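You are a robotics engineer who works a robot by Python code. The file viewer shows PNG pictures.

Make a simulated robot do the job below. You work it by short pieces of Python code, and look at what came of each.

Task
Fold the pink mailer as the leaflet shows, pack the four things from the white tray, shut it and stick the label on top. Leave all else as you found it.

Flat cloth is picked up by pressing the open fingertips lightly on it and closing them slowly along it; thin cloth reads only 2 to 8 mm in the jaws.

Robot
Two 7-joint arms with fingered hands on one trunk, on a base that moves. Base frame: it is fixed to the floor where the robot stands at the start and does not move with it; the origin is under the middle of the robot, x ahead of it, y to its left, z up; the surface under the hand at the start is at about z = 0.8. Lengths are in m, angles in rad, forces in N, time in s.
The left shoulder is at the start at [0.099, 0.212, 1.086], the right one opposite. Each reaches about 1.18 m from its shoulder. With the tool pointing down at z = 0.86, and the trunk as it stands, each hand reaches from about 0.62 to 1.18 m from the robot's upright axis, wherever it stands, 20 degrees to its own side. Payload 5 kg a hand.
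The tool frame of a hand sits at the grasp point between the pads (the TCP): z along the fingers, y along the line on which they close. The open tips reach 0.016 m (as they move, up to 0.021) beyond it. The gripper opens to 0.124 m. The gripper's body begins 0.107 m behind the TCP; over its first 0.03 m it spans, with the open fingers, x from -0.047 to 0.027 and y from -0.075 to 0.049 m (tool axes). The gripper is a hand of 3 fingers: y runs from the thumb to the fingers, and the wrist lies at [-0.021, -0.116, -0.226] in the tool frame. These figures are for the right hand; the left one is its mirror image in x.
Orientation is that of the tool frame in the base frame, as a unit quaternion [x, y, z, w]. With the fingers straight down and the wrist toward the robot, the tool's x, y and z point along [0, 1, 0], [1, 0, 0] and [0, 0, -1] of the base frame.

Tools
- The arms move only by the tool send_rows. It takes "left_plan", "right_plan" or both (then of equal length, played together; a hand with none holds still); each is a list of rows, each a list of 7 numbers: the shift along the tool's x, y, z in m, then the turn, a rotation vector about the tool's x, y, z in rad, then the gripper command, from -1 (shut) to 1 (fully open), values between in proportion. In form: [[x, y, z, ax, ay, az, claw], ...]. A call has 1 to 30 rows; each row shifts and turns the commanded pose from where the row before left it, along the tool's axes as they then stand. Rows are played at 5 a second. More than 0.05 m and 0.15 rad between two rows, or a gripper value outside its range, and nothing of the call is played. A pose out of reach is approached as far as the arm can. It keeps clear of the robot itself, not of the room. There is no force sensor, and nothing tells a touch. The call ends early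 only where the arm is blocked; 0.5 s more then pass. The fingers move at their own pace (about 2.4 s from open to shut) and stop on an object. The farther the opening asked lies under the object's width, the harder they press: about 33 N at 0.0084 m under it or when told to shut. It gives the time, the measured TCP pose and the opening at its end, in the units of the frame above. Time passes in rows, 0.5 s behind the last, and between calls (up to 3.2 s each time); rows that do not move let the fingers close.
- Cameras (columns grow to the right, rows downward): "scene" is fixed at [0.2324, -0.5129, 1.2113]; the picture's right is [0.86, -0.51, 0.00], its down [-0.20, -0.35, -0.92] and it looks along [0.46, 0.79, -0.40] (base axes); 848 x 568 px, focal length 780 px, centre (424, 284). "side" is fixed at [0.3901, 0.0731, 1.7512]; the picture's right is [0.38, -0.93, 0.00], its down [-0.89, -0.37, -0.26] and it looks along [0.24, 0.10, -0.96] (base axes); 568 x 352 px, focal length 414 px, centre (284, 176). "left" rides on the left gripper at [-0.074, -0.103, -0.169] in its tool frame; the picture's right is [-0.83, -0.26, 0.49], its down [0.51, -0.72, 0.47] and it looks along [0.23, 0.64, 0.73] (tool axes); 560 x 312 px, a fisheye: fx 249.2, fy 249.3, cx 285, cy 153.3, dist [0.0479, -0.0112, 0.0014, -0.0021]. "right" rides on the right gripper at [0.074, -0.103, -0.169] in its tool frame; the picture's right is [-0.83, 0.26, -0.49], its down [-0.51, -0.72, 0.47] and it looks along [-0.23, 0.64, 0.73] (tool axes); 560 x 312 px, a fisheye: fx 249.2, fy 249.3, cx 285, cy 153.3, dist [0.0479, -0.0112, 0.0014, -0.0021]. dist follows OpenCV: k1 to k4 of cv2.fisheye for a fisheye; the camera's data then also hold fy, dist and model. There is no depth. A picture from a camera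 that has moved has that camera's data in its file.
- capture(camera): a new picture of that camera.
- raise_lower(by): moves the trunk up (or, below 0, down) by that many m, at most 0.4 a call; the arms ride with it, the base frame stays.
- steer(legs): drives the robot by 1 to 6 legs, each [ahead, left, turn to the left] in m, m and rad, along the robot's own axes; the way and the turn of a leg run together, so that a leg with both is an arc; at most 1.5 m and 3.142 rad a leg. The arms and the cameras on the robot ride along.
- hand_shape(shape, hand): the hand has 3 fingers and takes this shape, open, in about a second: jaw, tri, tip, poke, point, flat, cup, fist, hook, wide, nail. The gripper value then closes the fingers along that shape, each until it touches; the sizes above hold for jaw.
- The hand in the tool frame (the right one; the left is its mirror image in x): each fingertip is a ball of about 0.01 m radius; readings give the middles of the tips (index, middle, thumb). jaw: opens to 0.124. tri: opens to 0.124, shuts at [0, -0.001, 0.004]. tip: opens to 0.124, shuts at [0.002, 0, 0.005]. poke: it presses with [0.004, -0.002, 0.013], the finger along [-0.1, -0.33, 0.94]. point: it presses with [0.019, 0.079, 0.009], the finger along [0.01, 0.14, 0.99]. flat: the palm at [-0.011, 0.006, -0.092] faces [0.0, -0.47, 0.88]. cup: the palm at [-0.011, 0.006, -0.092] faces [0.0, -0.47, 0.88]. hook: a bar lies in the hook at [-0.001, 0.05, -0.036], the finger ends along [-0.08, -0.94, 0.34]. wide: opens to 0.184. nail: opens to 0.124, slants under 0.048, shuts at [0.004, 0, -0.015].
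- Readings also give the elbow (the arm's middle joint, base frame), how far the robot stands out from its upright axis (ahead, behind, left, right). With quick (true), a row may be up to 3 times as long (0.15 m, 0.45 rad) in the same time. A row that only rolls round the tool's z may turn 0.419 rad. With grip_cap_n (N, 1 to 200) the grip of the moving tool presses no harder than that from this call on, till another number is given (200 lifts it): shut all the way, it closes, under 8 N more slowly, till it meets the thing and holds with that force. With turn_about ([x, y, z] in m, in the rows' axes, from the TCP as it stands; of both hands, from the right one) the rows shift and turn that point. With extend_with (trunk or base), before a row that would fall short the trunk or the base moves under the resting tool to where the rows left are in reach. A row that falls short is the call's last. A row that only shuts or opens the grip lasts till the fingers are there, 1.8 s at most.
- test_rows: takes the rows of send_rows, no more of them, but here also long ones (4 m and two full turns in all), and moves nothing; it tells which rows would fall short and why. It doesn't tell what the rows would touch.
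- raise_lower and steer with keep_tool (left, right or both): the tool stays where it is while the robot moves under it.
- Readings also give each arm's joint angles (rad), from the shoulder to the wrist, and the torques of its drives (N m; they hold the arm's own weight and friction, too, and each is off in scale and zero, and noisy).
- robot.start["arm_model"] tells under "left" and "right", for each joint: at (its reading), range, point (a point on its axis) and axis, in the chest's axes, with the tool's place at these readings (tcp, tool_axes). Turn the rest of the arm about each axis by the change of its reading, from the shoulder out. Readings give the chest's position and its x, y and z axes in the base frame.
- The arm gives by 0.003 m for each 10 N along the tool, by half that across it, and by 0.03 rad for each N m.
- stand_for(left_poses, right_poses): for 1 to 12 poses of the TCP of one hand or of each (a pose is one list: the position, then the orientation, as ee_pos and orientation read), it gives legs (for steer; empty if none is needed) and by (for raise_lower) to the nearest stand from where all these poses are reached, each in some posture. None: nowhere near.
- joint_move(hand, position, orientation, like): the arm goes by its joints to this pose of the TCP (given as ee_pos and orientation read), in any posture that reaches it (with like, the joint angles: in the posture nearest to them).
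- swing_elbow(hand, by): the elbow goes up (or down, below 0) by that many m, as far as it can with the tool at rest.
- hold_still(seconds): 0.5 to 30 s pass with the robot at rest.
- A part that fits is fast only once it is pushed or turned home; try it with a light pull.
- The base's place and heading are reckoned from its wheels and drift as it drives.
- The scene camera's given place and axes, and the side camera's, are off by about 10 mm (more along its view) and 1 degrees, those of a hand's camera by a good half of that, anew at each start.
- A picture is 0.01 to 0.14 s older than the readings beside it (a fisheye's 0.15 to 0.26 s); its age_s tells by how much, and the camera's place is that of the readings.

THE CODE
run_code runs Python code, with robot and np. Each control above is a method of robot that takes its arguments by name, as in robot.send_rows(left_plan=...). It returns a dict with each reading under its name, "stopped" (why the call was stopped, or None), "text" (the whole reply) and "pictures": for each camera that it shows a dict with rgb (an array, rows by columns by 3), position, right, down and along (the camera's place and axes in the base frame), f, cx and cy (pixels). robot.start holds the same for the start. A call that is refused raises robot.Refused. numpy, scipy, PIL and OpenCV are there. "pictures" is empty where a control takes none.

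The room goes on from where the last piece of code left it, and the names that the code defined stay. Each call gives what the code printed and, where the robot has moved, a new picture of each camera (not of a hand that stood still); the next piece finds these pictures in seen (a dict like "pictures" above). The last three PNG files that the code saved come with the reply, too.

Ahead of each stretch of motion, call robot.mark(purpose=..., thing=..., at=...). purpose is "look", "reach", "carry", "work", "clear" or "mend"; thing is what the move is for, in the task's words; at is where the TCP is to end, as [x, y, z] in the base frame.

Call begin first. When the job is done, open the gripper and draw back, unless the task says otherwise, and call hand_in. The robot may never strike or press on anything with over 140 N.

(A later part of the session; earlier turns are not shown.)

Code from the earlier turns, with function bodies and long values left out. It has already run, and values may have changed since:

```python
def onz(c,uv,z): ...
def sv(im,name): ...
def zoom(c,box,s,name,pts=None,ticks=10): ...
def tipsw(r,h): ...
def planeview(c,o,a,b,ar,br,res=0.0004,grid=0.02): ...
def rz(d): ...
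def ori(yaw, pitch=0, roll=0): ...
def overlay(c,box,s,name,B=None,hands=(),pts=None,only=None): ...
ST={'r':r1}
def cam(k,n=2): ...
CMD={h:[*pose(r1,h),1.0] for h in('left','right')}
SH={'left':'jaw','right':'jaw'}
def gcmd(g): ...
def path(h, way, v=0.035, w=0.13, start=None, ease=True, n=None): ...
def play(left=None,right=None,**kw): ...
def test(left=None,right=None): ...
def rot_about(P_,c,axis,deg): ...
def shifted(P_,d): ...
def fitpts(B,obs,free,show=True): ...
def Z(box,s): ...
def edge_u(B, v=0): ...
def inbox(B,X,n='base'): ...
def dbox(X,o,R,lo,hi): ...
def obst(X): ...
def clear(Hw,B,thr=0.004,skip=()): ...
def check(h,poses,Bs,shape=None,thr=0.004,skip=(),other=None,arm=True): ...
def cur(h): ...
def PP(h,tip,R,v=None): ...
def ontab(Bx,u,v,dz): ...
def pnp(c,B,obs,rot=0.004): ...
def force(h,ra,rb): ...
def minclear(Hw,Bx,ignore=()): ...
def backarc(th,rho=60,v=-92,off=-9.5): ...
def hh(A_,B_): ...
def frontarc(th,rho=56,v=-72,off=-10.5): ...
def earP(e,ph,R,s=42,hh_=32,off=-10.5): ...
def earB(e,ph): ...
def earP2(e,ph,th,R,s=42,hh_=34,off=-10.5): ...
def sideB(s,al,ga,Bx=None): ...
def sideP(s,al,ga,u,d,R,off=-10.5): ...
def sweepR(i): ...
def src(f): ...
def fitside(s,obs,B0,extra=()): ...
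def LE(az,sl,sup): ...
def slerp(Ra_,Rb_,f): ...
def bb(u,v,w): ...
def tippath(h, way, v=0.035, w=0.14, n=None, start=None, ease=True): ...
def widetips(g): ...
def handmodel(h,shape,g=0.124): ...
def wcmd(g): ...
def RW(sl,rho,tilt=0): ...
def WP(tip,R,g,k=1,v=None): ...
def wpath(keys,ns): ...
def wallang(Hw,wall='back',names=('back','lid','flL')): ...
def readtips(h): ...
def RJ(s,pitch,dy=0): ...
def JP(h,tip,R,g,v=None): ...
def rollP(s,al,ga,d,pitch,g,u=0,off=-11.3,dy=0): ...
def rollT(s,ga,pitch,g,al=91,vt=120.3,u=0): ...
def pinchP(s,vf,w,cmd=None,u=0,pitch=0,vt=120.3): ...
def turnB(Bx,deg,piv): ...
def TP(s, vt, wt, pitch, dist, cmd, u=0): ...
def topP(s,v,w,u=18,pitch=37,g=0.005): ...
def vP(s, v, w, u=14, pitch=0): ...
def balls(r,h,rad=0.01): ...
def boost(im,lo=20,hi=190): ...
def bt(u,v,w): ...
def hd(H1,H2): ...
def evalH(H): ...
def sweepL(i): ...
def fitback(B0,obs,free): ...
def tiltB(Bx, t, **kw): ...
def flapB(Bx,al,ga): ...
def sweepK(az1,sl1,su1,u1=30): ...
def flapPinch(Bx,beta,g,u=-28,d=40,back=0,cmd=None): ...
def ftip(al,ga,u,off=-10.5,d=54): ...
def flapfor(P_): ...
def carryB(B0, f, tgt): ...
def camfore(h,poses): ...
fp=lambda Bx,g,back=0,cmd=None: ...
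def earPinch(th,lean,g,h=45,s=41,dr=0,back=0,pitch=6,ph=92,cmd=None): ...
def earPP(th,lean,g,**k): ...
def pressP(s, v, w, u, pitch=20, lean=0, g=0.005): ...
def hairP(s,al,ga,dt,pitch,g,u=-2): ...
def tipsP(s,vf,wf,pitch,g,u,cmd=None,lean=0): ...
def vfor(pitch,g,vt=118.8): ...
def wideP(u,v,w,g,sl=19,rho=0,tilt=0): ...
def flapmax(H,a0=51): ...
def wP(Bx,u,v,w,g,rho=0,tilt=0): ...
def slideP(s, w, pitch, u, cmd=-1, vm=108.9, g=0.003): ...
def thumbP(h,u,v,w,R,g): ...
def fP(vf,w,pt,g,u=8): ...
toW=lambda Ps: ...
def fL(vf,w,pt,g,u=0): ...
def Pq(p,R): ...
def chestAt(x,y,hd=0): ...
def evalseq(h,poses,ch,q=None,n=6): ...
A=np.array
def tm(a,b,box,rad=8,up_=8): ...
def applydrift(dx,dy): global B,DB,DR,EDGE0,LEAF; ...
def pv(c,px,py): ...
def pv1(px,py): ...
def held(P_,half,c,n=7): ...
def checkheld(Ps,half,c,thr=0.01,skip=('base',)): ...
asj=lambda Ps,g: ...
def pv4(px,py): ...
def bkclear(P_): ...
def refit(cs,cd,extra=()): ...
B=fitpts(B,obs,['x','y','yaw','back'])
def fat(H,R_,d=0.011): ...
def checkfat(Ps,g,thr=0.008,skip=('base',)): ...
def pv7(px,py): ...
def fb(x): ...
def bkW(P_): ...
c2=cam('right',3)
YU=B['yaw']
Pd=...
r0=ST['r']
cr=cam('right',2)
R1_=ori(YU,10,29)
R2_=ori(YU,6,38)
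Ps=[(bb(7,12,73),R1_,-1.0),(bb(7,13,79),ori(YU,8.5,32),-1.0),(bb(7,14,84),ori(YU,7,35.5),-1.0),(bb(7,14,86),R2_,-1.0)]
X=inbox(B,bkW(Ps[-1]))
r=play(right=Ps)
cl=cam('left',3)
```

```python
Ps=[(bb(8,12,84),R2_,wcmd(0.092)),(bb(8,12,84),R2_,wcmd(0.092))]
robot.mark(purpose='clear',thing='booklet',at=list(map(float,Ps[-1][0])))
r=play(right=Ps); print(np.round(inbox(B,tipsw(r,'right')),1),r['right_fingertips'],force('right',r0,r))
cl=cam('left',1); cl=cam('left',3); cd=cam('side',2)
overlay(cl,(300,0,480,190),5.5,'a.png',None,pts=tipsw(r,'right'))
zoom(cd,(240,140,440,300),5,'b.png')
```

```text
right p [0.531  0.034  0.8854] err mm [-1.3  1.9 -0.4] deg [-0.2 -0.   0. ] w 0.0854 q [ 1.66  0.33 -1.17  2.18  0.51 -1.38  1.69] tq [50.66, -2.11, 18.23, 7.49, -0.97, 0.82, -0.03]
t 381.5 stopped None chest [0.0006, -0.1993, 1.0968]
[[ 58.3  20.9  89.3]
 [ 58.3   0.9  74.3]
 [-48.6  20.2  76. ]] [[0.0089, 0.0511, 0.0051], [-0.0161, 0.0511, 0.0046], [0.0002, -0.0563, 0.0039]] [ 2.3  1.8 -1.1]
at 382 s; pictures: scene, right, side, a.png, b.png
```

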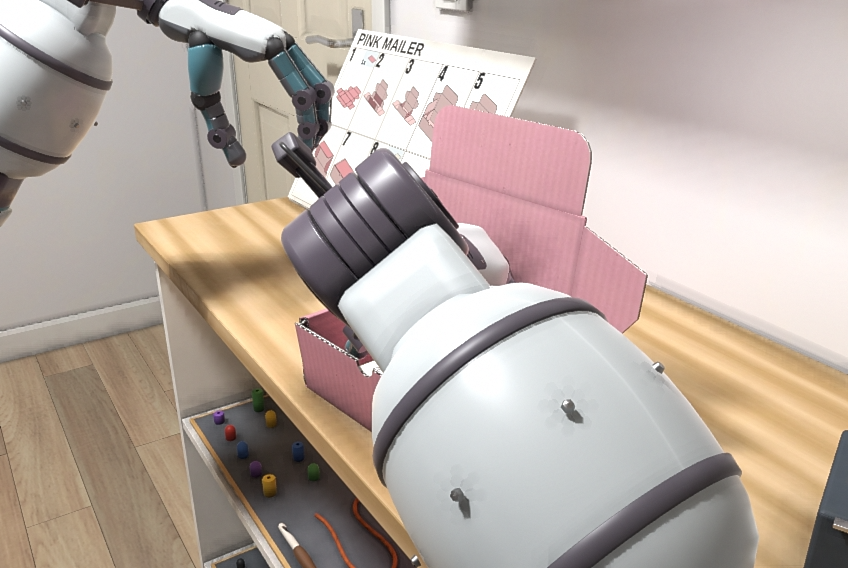

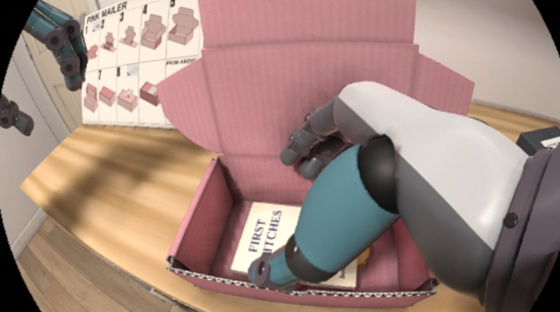

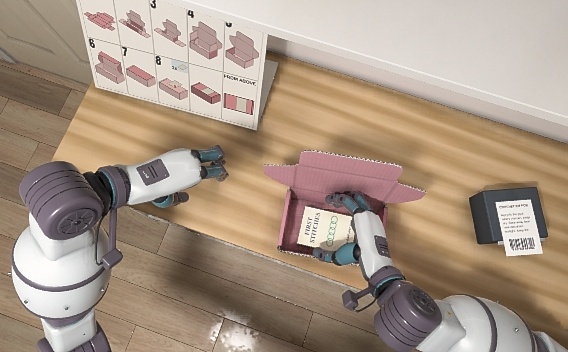

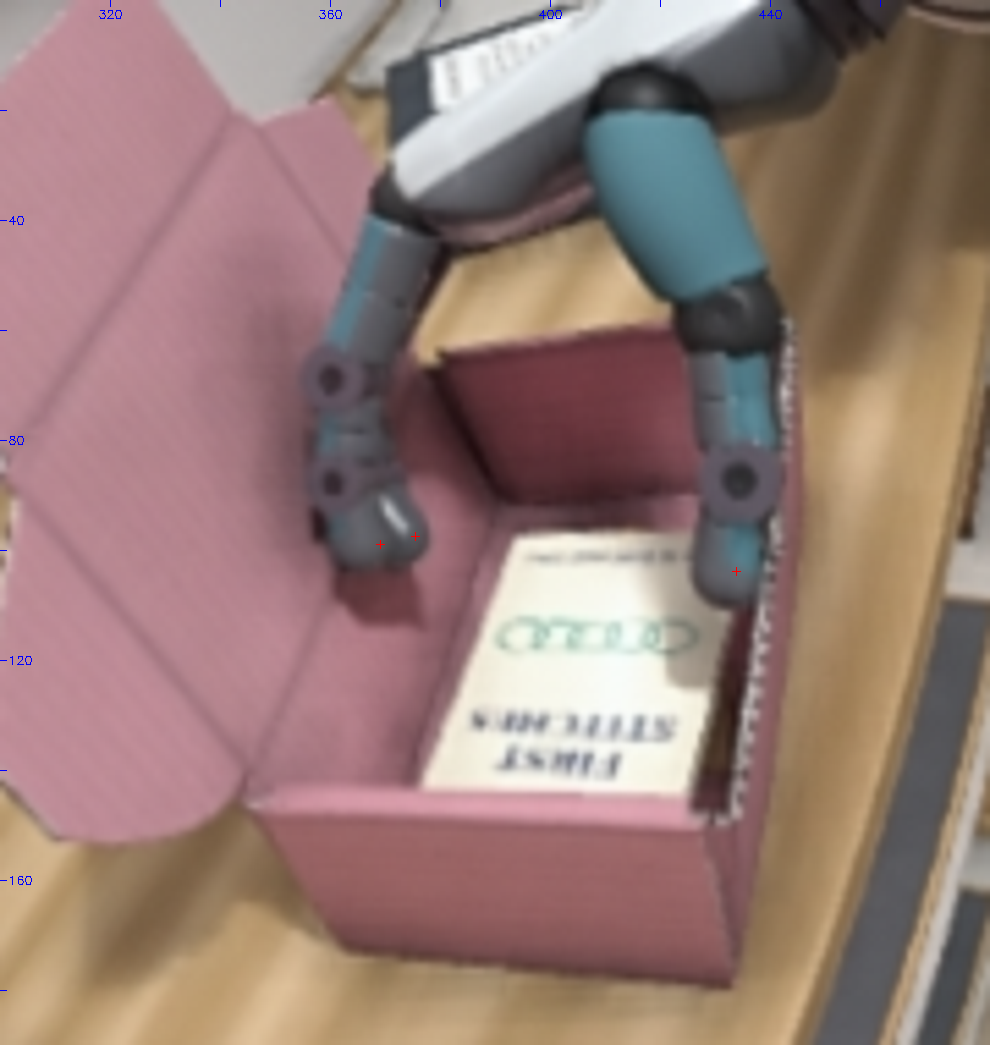

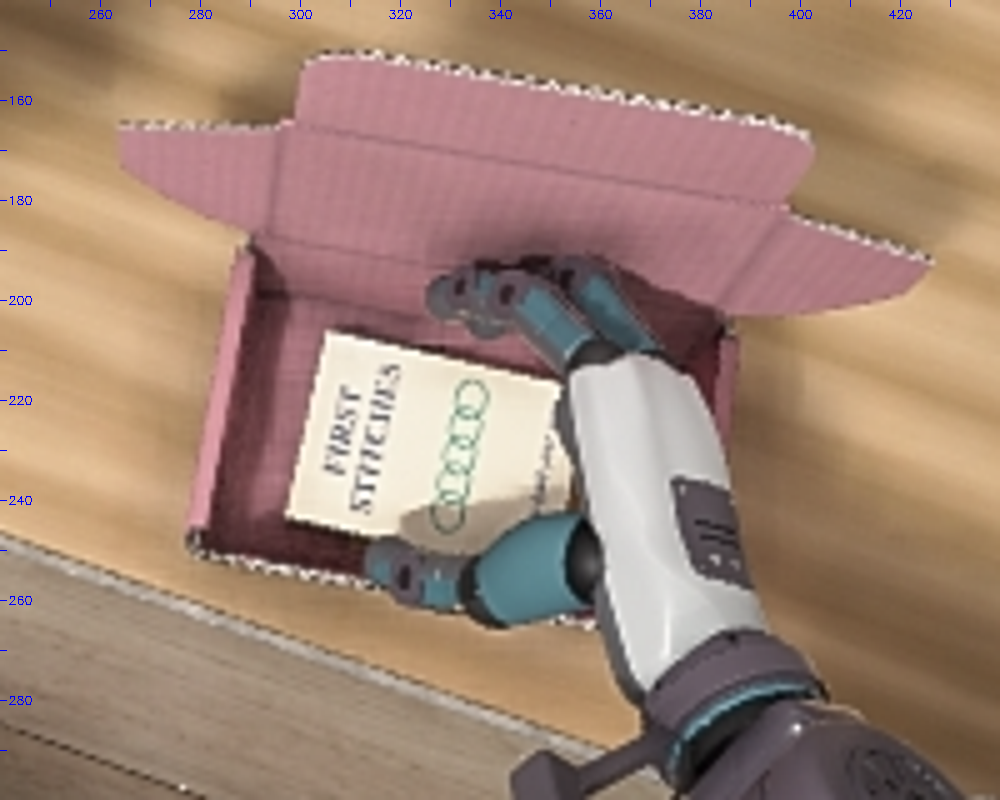

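```python
B=dict(B,x=B['x']+0.010,y=B['y']+0.005,yaw=11.5)
HK=A([0.8800,-0.568,0]); RH_=ori(3.5,3)
Pb=path('right',[(bb(-3,6,100),ori(YU,7,36),wcmd(0.066),0.01),(bb(-16,-5,135),ori(YU,8,26),wcmd(0.045)),(A([0.55,-0.22,0.96]),ori(5,8,8),wcmd(0.03)),(A([0.70,-0.48,0.95]),ori(3.5,6,0),wcmd(0.024)),(HK+[-0.03,0.005,0.895],RH_,wcmd(0.024)),(HK+[0,0,0.852],RH_,wcmd(0.024),0.022)],v=0.042,w=0.12)
print(len(Pb)); check('right',[(p,R,gcmd((c+1)/2*0.184)) for p,R,c in Pb],B,shape='jaw',thr=0.01); test(right=Pb)
robot.mark(purpose='reach',thing='crochet hook',at=list(map(float,HK+[0,0,0.819])))
r=play(right=Pb); print(r['right_fingertips'])
cT9=cam('right',6); cs=cam('scene',3); cd=cam('side',3)
im=planeview(cT9,[0,0,0.811],[0,-1,0],[-1,0,0],(0.46,0.72),(-0.99,-0.73),res=0.00026); sv(im,'a.png')
zoom(cd,(240,140,440,300),5,'b.png'); zoom(cs,(270,90,660,520),2.6,'c.png')
```

```text
24
right 24 {'middle/lid': (8.9, 0), 'thumb/front': (0.5, 0)}
   q range [ 1.68  0.3  -1.21  1.36  0.51 -1.66  0.44] [ 2.03  1.08 -1.16  2.35  1.11 -1.06  1.69]
every row is in reach
right fingertips at the last pose, as now bent (base frame): [[0.935, -0.554, 0.85], [0.936, -0.579, 0.85], [0.826, -0.57, 0.845]]
right p [ 0.8806 -0.5674  0.8536] err mm [0.6 0.6 1.6] deg [0.1 0.1 0.3] w 0.0234 q [ 1.86  0.83 -1.03  1.35  1.03 -1.14  0.39] tq [62.54, 8.95, 19.85, 7.47, -0.21, 1.12, -0.03]
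t 387.2 stopped None chest [0.0007, -0.1994, 1.0969]
[[0.0081, 0.021, 0.0061], [-0.015, 0.022, 0.0054], [-0.0009, -0.023, 0.0041]]
at 387 s; pictures: scene, right, side, a.png, b.png, c.png
```

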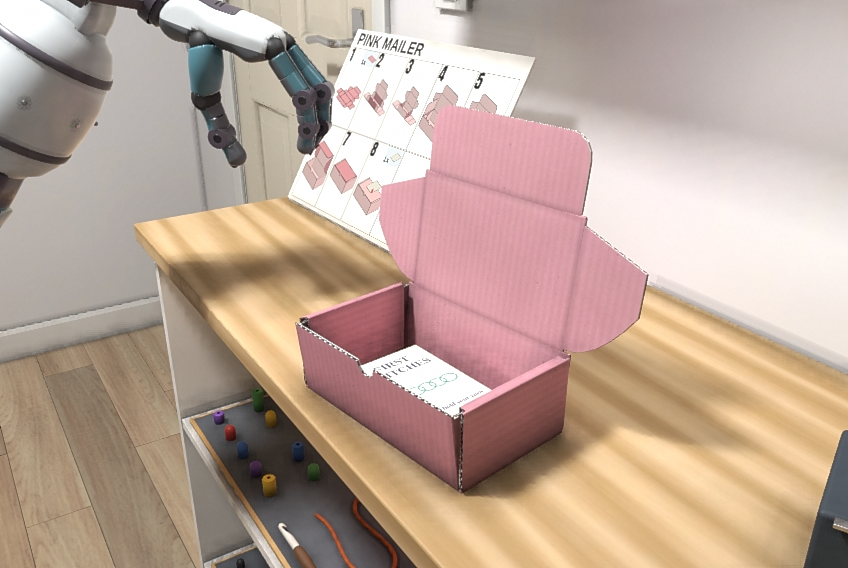

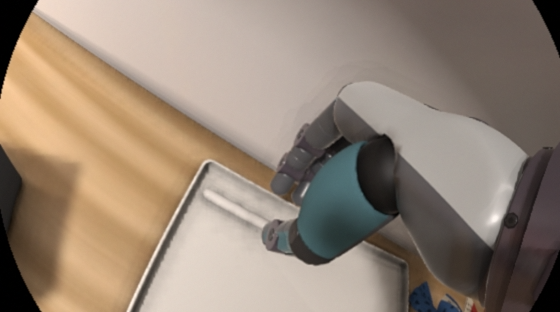

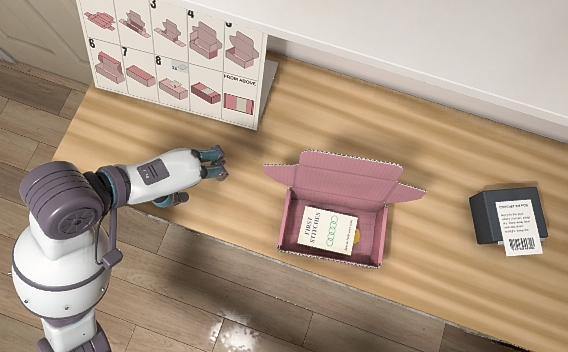

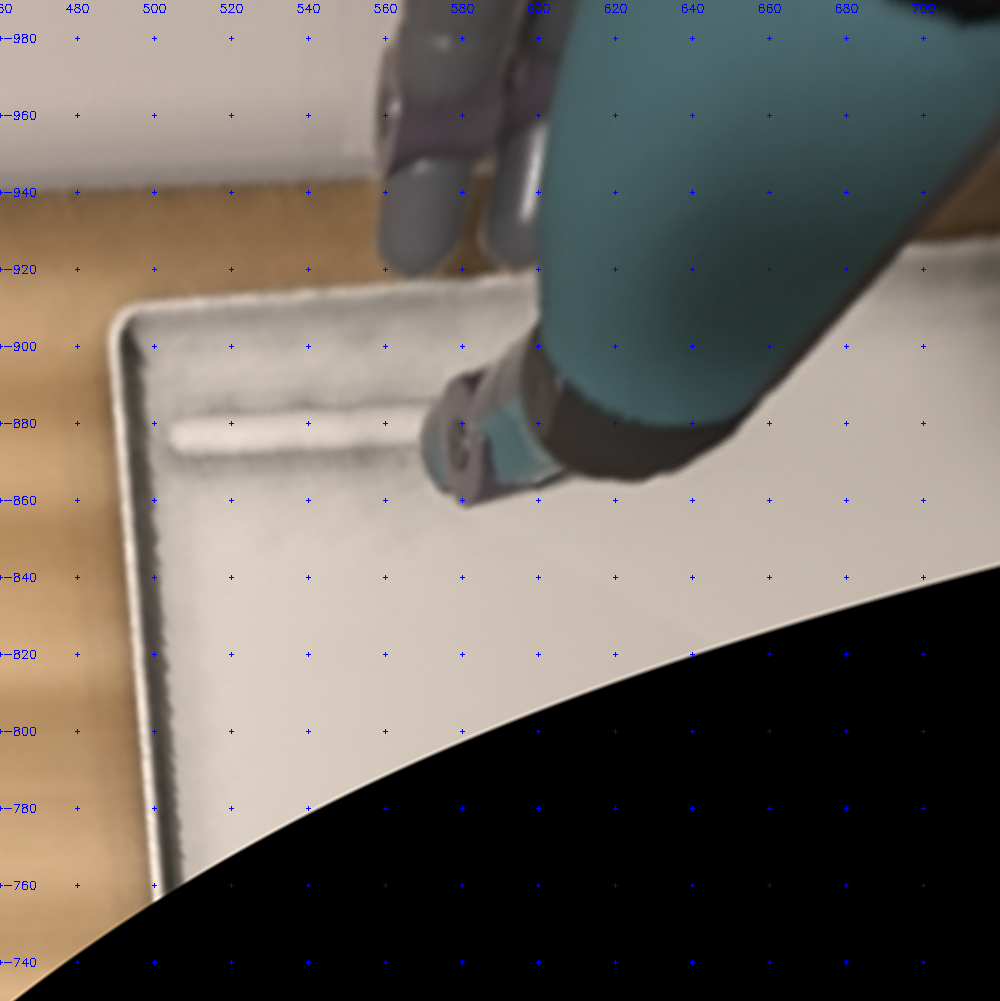

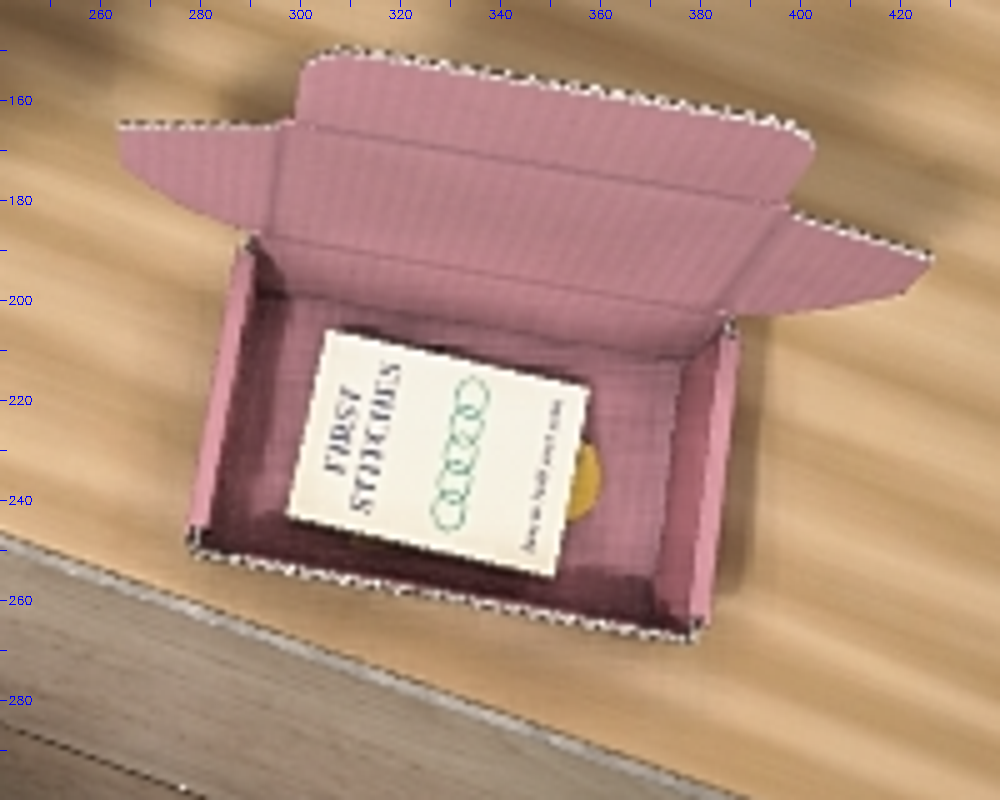

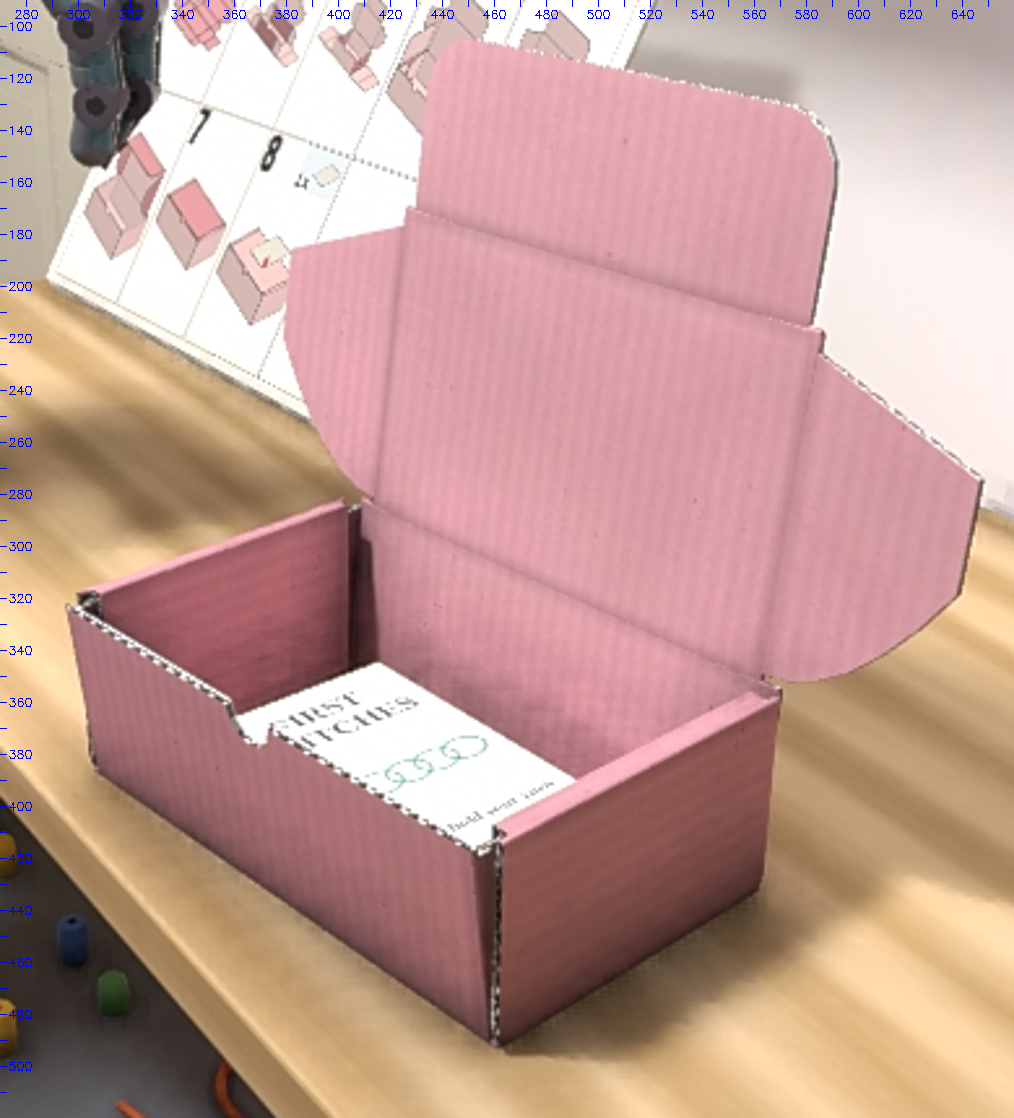

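```python
zc=Z((270,90),2.6); zb=Z((240,140),5)
obs=[(cs,'front',(-134.5,105),zc(70,608)),(cs,'front',(-134.5,-105),zc(478,851)),(cs,'outL',(-63,108.5),zc(94,766)),(cs,'outR',(-63,-182),zc(501,842)),(cs,'outR',(-63,-108.5),zc(497,1043)),(cs,'outR',(63,-108.5),zc(760,888)),(cs,'lid',(253.5,-96.7),zc(822,330)),(cs,'lid',(253.5,96.7),zc(409,208)),(cs,'flR',(224,-160.5),zc(982,481)),(cs,'back',(134.7,105),zc(362,502)),
(cd,'front',(-134.5,105),zb(193,549)),(cd,'front',(-134.5,-105),zb(694,637)),(cd,'lid',(253.5,-96.7),zb(790,207)),(cd,'flL',(224,160.5),zb(120,125)),(cd,'flR',(224,-160.5),zb(932,260))]
B=fitpts(B,obs,['x','y','yaw','back','front','lid']); YU=B['yaw']
print('booklet',np.round(inbox(B,onz(cd,[zb(327,330),zb(589,386),zb(554,577),zb(287,516)],0.822))))
RH_=ori(3.5,2); HK=A([0.8803,-0.568,0])
Ps=[(HK+[0,0,z],RH_,wcmd(0.024)) for z in (0.842,0.830,0.821,0.8165)]
r0=ST['r']; r=play(right=Ps); print(np.round(tipsw(r,'right'),4),force('right',r0,r))
c=cam('right',3); zoom(c,(180,120,380,312),4,'a.png')
```

```text
{'x': 0.5409, 'y': 0.0218, 'yaw': 11.8, 'back': 84.7, 'front': 83.1, 'lid': -3.2} res [1.8 1.3 0.9 0.6 1.8 1.3 0.7 0.3 0.8 1.5 0.2 0.9 0.8 0.5 0.6]
booklet [[ 42.  65.  20.]
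 [ 37. -55.  20.]
 [-50. -51.  20.]
 [-44.  69.  20.]]
right p [ 0.8795 -0.5673  0.822 ] err mm [-0.8  0.7  5.5] deg [ 0.  -0.   0.3] w 0.0233 q [ 1.83  0.82 -1.05  1.34  1.03 -1.1   0.39] tq [53.09, 9.3, 14.96, 4.55, -0.02, 0.62, -0.14]
t 388.5 stopped None chest [-0.0017, -0.2008, 1.0978]
[[ 0.9001 -0.5578  0.8166]
 [ 0.9017 -0.5818  0.8182]
 [ 0.8567 -0.5701  0.8169]] [-4.3 -0.8 10.8]
at 389 s; pictures: scene, right, side, a.png
```

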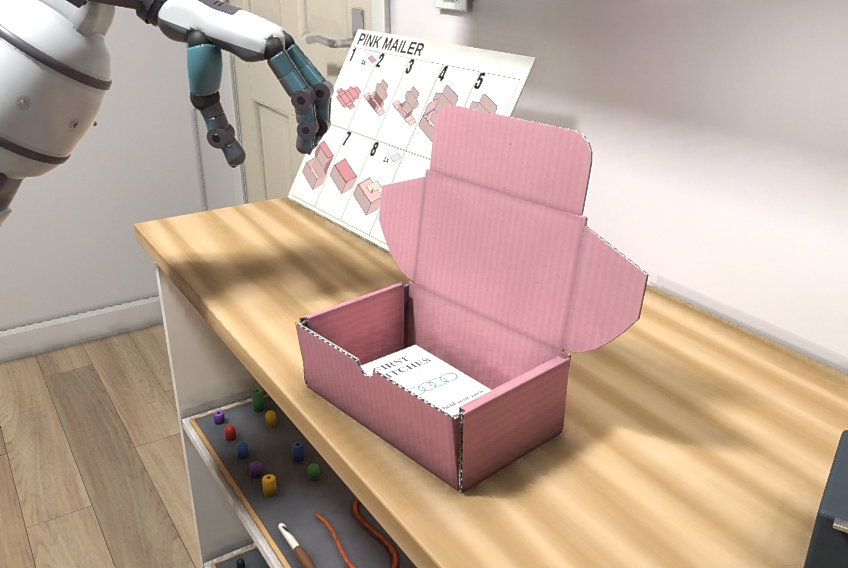

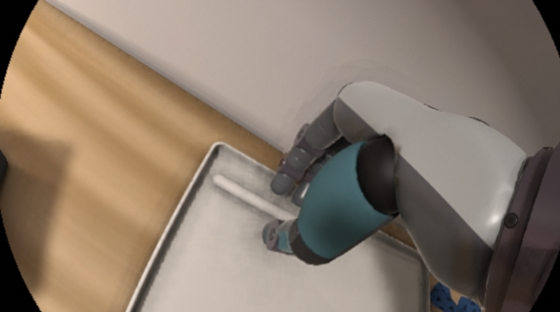

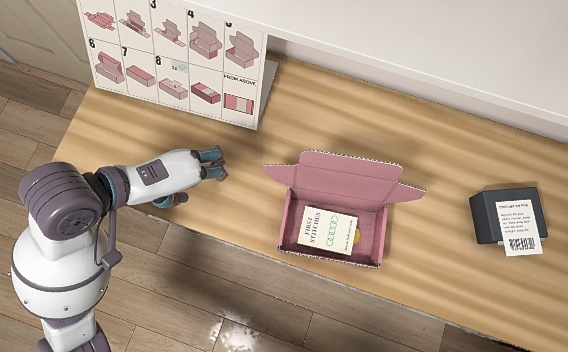

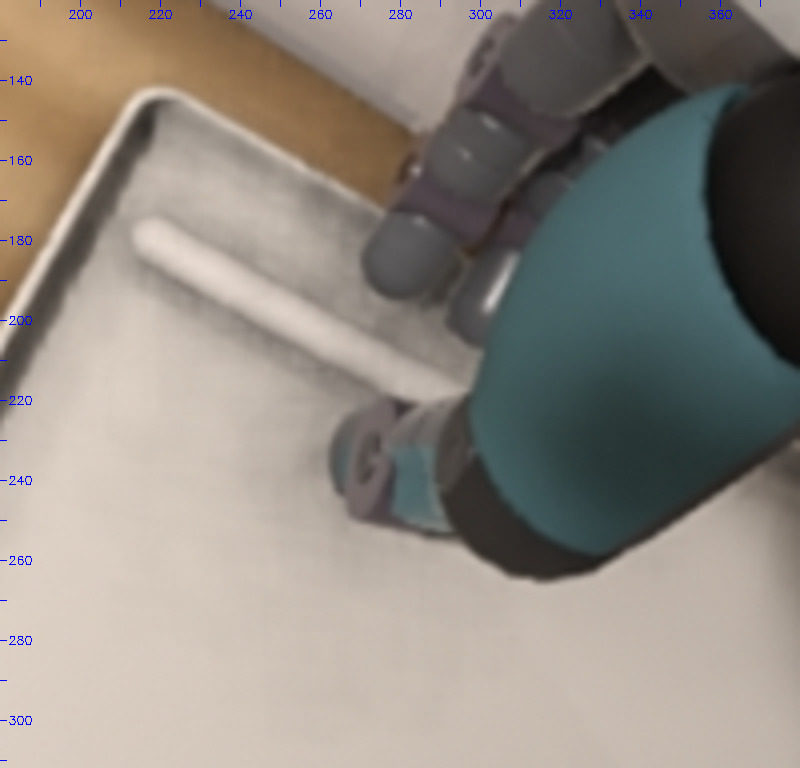

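```python
pG=HK+[-0.001,0,0.8178]
r=play(right=[(pG,RH_,wcmd(0.017)),(pG,RH_,-1.0),(pG,RH_,-1.0)],grip_cap_n=8); print(np.round(tipsw(r,'right'),4),r['right_fingertips'],force('right',r0,r))
c1=cam('right',1); c1=cam('right',3)
robot.mark(purpose='carry',thing='crochet hook',at=list(map(float,bb(0,8,36))))
r=play(right=[(pG+A([-0.0012*i,0,z]),RH_,-1.0) for i,z in enumerate((0.003,0.009,0.017,0.026,0.036))]); print(np.round(tipsw(r,'right'),4),r['right_fingertips'])
c2=cam('right',1); c2=cam('right',3)
sv(np.hstack([zoom(c1,(195,140,335,270),4.5,None),zoom(c2,(195,140,335,270),4.5,None)]),'a.png')
```

```text
right p [ 0.8789 -0.5657  0.8194] err mm [-0.4  2.3  1.6] deg [ 0.2 -0.   0.3] w 0.0156 q [ 1.83  0.83 -1.05  1.34  1.02 -1.1   0.39] tq [57.77, 9.69, 17.1, 6.74, -0.14, 0.93, -0.06]
t 390.1 stopped None chest [-0.0012, -0.2009, 1.0977]
[[ 0.8939 -0.5567  0.8164]
 [ 0.8972 -0.5801  0.8159]
 [ 0.8668 -0.5657  0.818 ]] [[0.008, 0.0154, 0.0036], [-0.0156, 0.0172, 0.0041], [0.0008, -0.0121, 0.001]] [-2.1 -0.5  5.3]
right p [ 0.8739 -0.5664  0.8533] err mm [-0.6  1.6 -0.5] deg [ 0.2 -0.   0.3] w 0.0001 q [ 1.86  0.84 -1.03  1.37  1.04 -1.16  0.39] tq [62.29, 8.06, 19.97, 5.82, -0.16, 0.97, -0.02]
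t 391.6 stopped None chest [0.0, -0.2004, 1.0976]
[[ 0.8806 -0.5571  0.8479]
 [ 0.8836 -0.5808  0.8485]
 [ 0.8656 -0.5667  0.8495]] [[0.0088, 0.0071, 0.0057], [-0.015, 0.0085, 0.0051], [0.0002, -0.0084, 0.0035]]
at 392 s; pictures: scene, right, side, a.png
```

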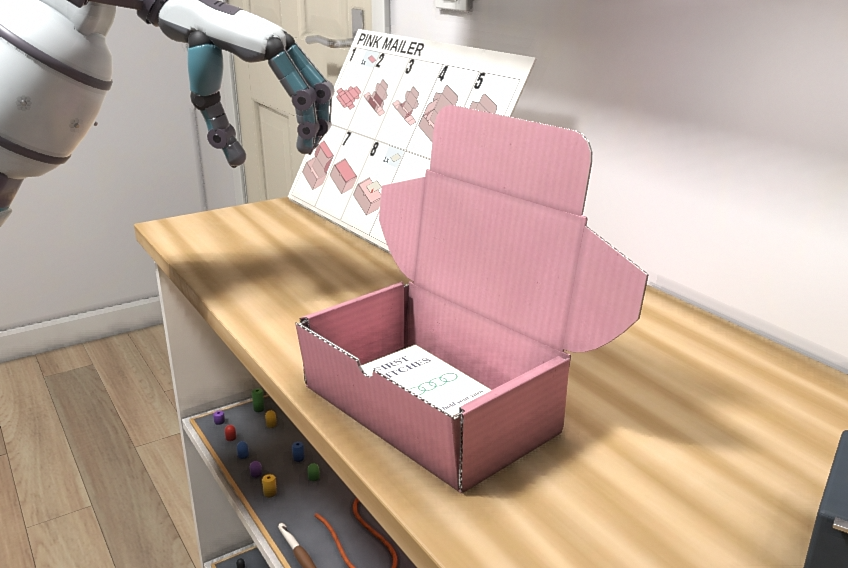

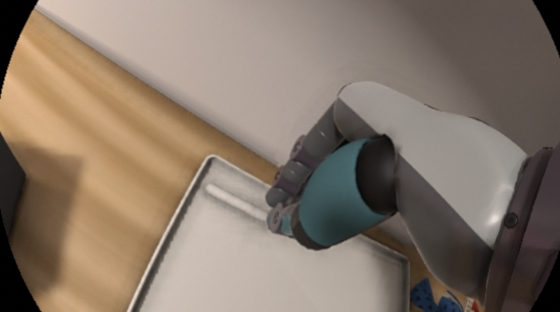

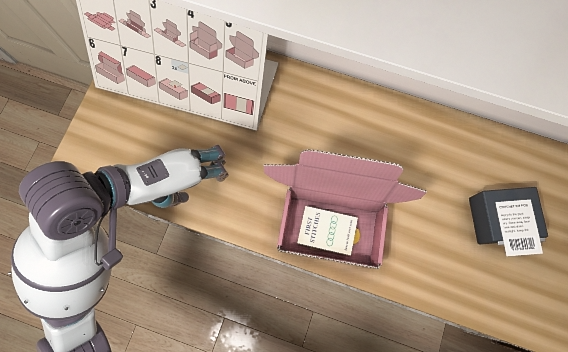

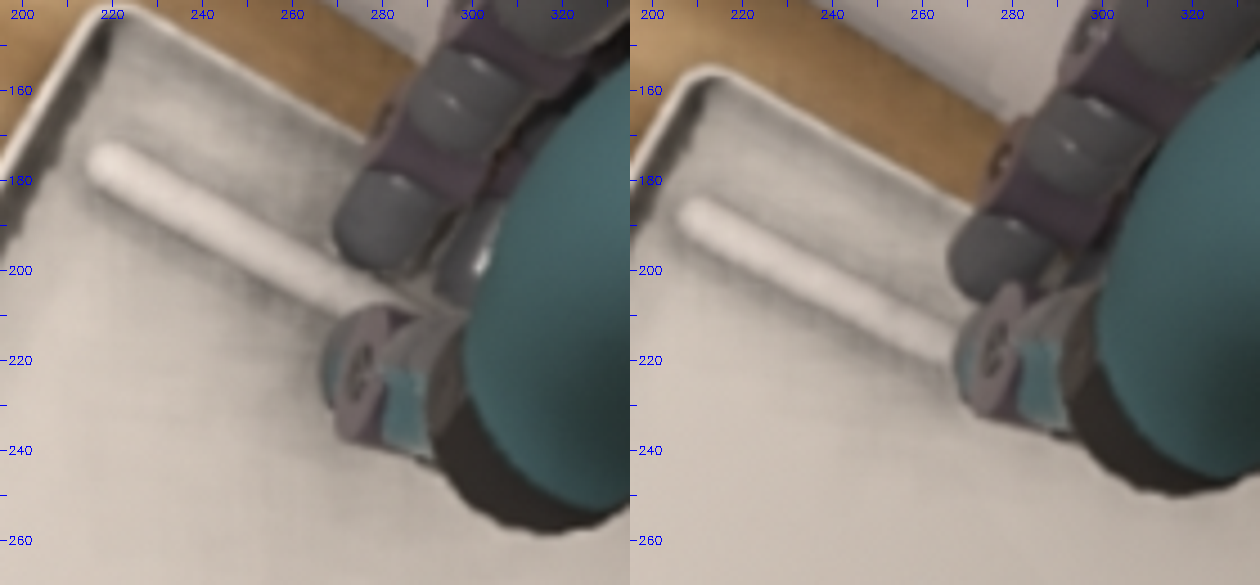

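```python
robot.mark(purpose='mend',thing='crochet hook: change to the nail pinch',at=[0.848,-0.570,0.862])
r=play(right=[(A([0.862,-0.569,0.859]),ori(3.5,1),-1.0),(A([0.848,-0.570,0.862]),ori(3.5,0),-1.0)])
r=robot.hand_shape(shape='nail',hand='right'); SH['right']='nail'; CMD['right'][2]=1.0; ST['r']=r; print(r['right_fingertips'],r['right_grip_width'])
RN=ori(3.5,0)
Ps=[(A([0.848+0.027*f,-0.570-0.002*f,0.862-0.03*f]),RN,gcmd(g)) for f,g in ((0.02,0.10),(0.08,0.08),(0.18,0.06),(0.3,0.04),(0.45,0.022),(0.6,0.022),(0.75,0.022),(0.88,0.022),(0.96,0.022),(1,0.022))]
r=play(right=Ps); print(np.round(tipsw(r,'right'),4),r['right_fingertips'])
c=cam('right',1); c=cam('right',4); overlay(c,(180,120,380,312),4.5,'a.png',None,pts=tipsw(r,'right'))
im=planeview(c,[0,0,0.811],[0,-1,0],[-1,0,0],(0.46,0.72),(-0.99,-0.73),res=0.00026); sv(im,'b.png')
```

```text
right p [ 0.8475 -0.5683  0.8627] err mm [-0.5  1.7  0.7] deg [-0.1 -0.1  0.4] w 0.0001 q [ 1.86  0.87 -1.02  1.43  1.06 -1.21  0.41] tq [61.28, 7.86, 19.7, 6.37, -0.14, 0.97, -0.05]
t 392.6 stopped None chest [-0.0001, -0.2005, 1.0976]
[[0.0019, 0.0642, 0.0048], [-0.0135, -0.0035, -0.0557], [0.0012, -0.0663, 0.0045]] 0.1128
right p [ 0.8747 -0.5704  0.8323] err mm [-0.3  1.6  0.3] deg [-0.1  0.1  0.4] w 0.0228 q [ 1.85  0.82 -1.04  1.33  1.05 -1.16  0.37] tq [62.86, 7.06, 19.54, 5.84, -0.12, 1.12, -0.03]
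t 398.7 stopped None chest [-0.0006, -0.2006, 1.1001]
[[ 0.8935 -0.5641  0.8477]
 [ 0.871  -0.5836  0.8912]
 [ 0.8521 -0.569   0.8491]] [[0.005, 0.0192, -0.0154], [-0.013, -0.0047, -0.0589], [0.0029, -0.0225, -0.0168]]
at 399 s; pictures: scene, right, side, a.png, b.png
```

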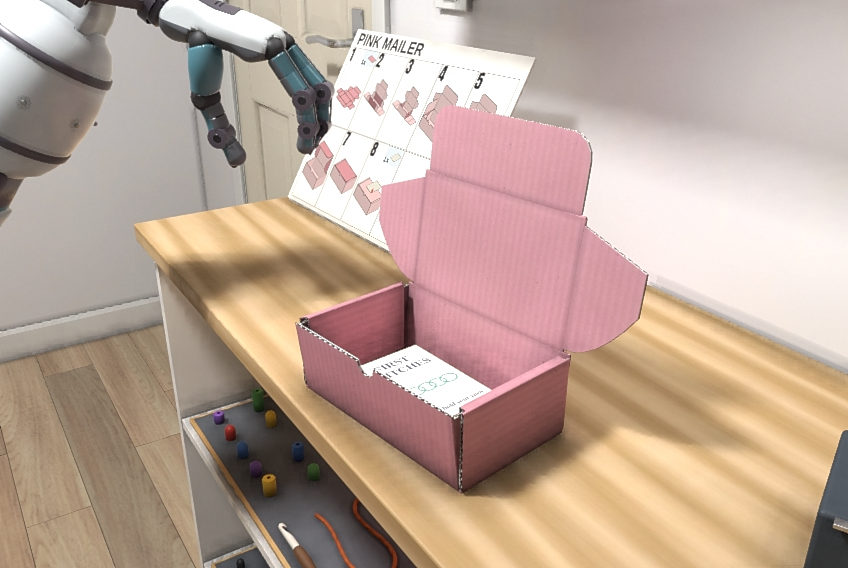

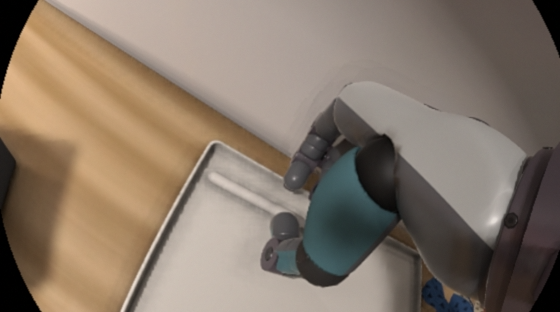

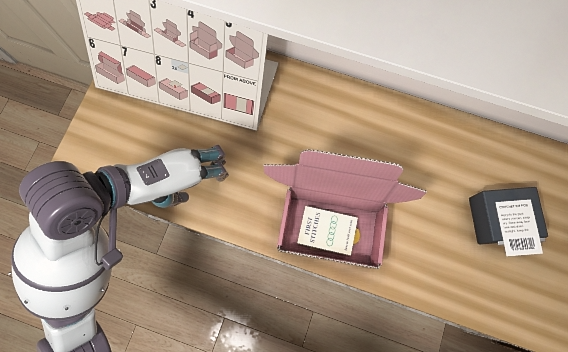

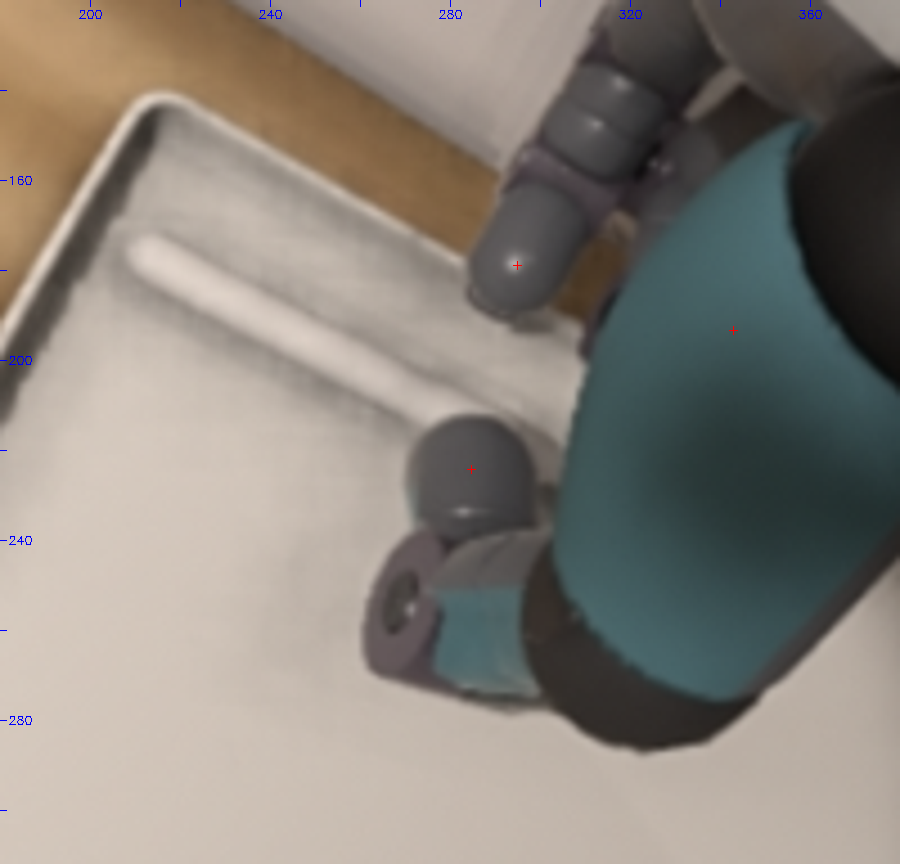

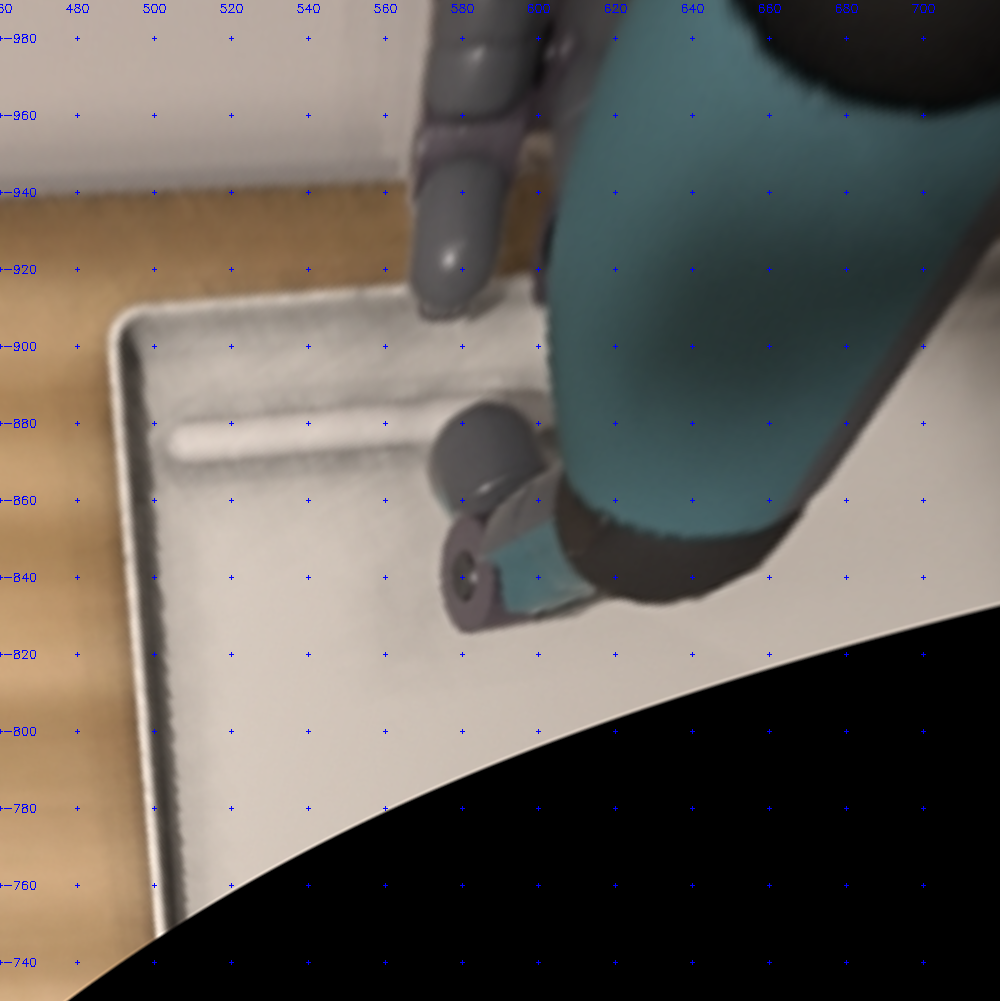

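```python
pN=A([0.8808,-0.5755,0])
Ps=[(pN+[dx,0,z],RN,gcmd(0.022)) for dx,z in ((-0.001,0.822),(0,0.812),(0,0.804),(-0.0015,0.7995),(-0.002,0.798))]
robot.mark(purpose='reach',thing='crochet hook',at=list(map(float,Ps[-1][0])))
r0=ST['r']; r=play(right=Ps); print(np.round(tipsw(r,'right'),4),r['right_fingertips'],force('right',r0,r))
c=cam('right',3); overlay(c,(180,120,380,312),4.5,'a.png',None,pts=tipsw(r,'right'))
```

```text
right p [ 0.878  -0.5729  0.8045] err mm [-0.8  2.6  6.5] deg [ 0.2 -0.6  0.3] w 0.0228 q [ 1.81  0.82 -1.04  1.31  1.03 -1.1   0.36] tq [50.87, 10.57, 13.98, 4.93, -0.06, -0.07, 0.0]
t 400.2 stopped None chest [-0.0006, -0.2001, 1.0998]
[[ 0.8971 -0.5663  0.8191]
 [ 0.8755 -0.5867  0.8612]
 [ 0.8554 -0.5712  0.8208]] [[0.0053, 0.0197, -0.0144], [-0.0135, -0.0028, -0.0568], [0.0032, -0.0223, -0.0165]] [-1.   0.4 10.8]
at 400 s; pictures: scene, right, side, a.png
```

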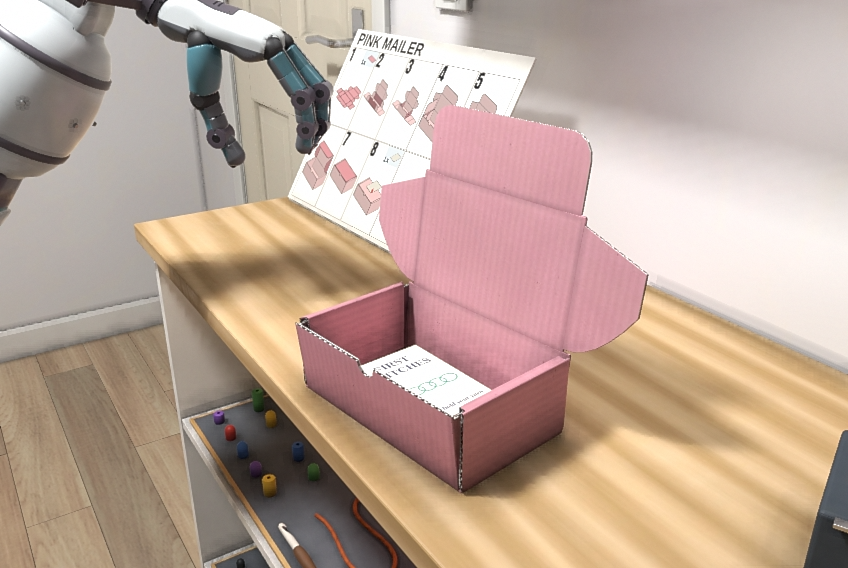

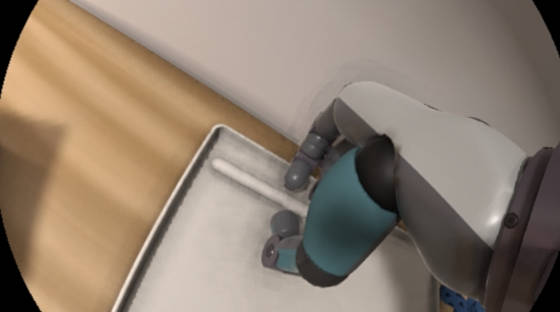

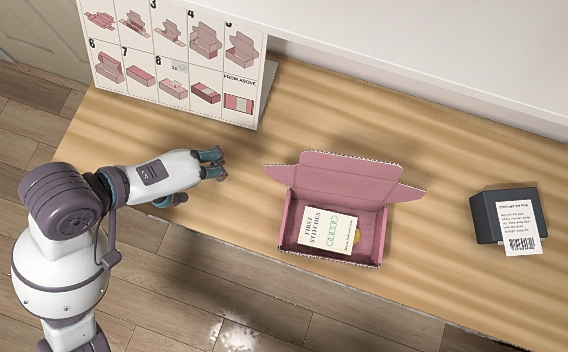

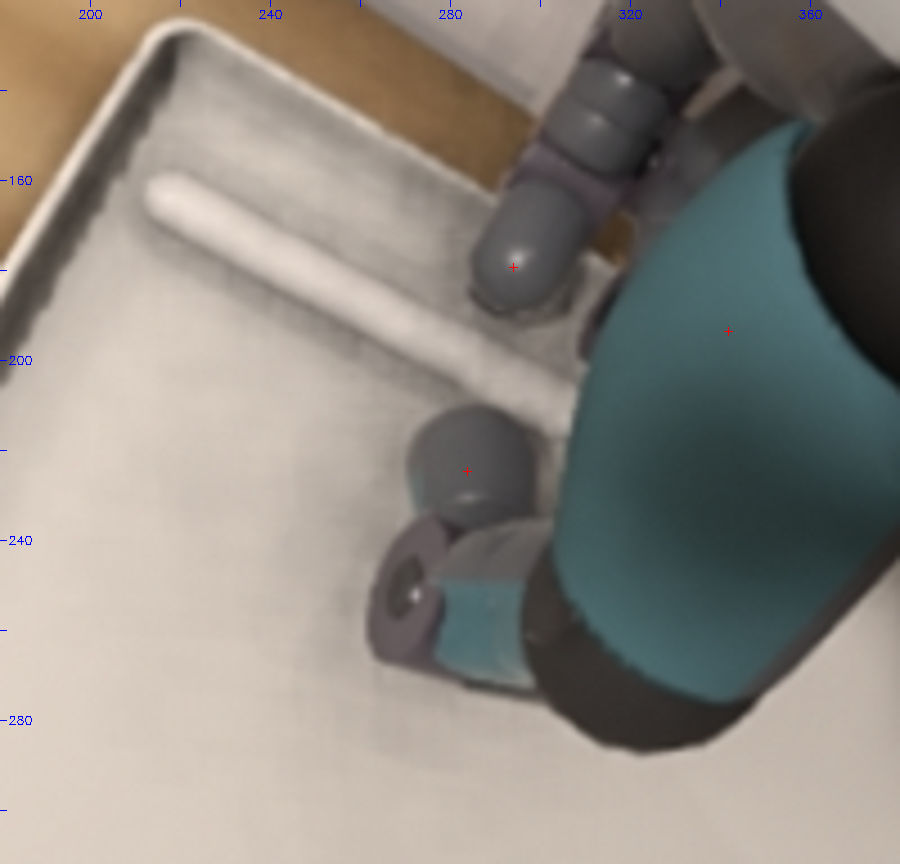

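```python
pG=CMD['right'][0]+A([0.001,0,0.003])
r=play(right=[(pG,RN,-1.0),(pG,RN,-1.0)],grip_cap_n=5); print(np.round(tipsw(r,'right'),4),r['right_fingertips'],force('right',r0,r))
c1=cam('right',1); c1=cam('right',3); overlay(c1,(180,120,380,312),4.5,'a.png',None)
```

```text
right p [ 0.88   -0.573   0.8057] err mm [0.2 2.5 4.7] deg [ 0.1 -0.6  0.2] w 0.0091 q [ 1.81  0.81 -1.04  1.3   1.03 -1.11  0.36] tq [51.86, 9.09, 14.13, 5.18, 0.2, -0.37, -0.1]
t 401.1 stopped None chest [-0.0001, -0.2003, 1.0997]
[[ 0.8936 -0.5672  0.8192]
 [ 0.8775 -0.5868  0.8625]
 [ 0.8632 -0.5711  0.8219]] [[0.0049, 0.0141, -0.0134], [-0.0135, -0.0028, -0.0568], [0.003, -0.0165, -0.0164]] [ 1.5 -0.1 10. ]
at 401 s; pictures: scene, right, side, a.png
```

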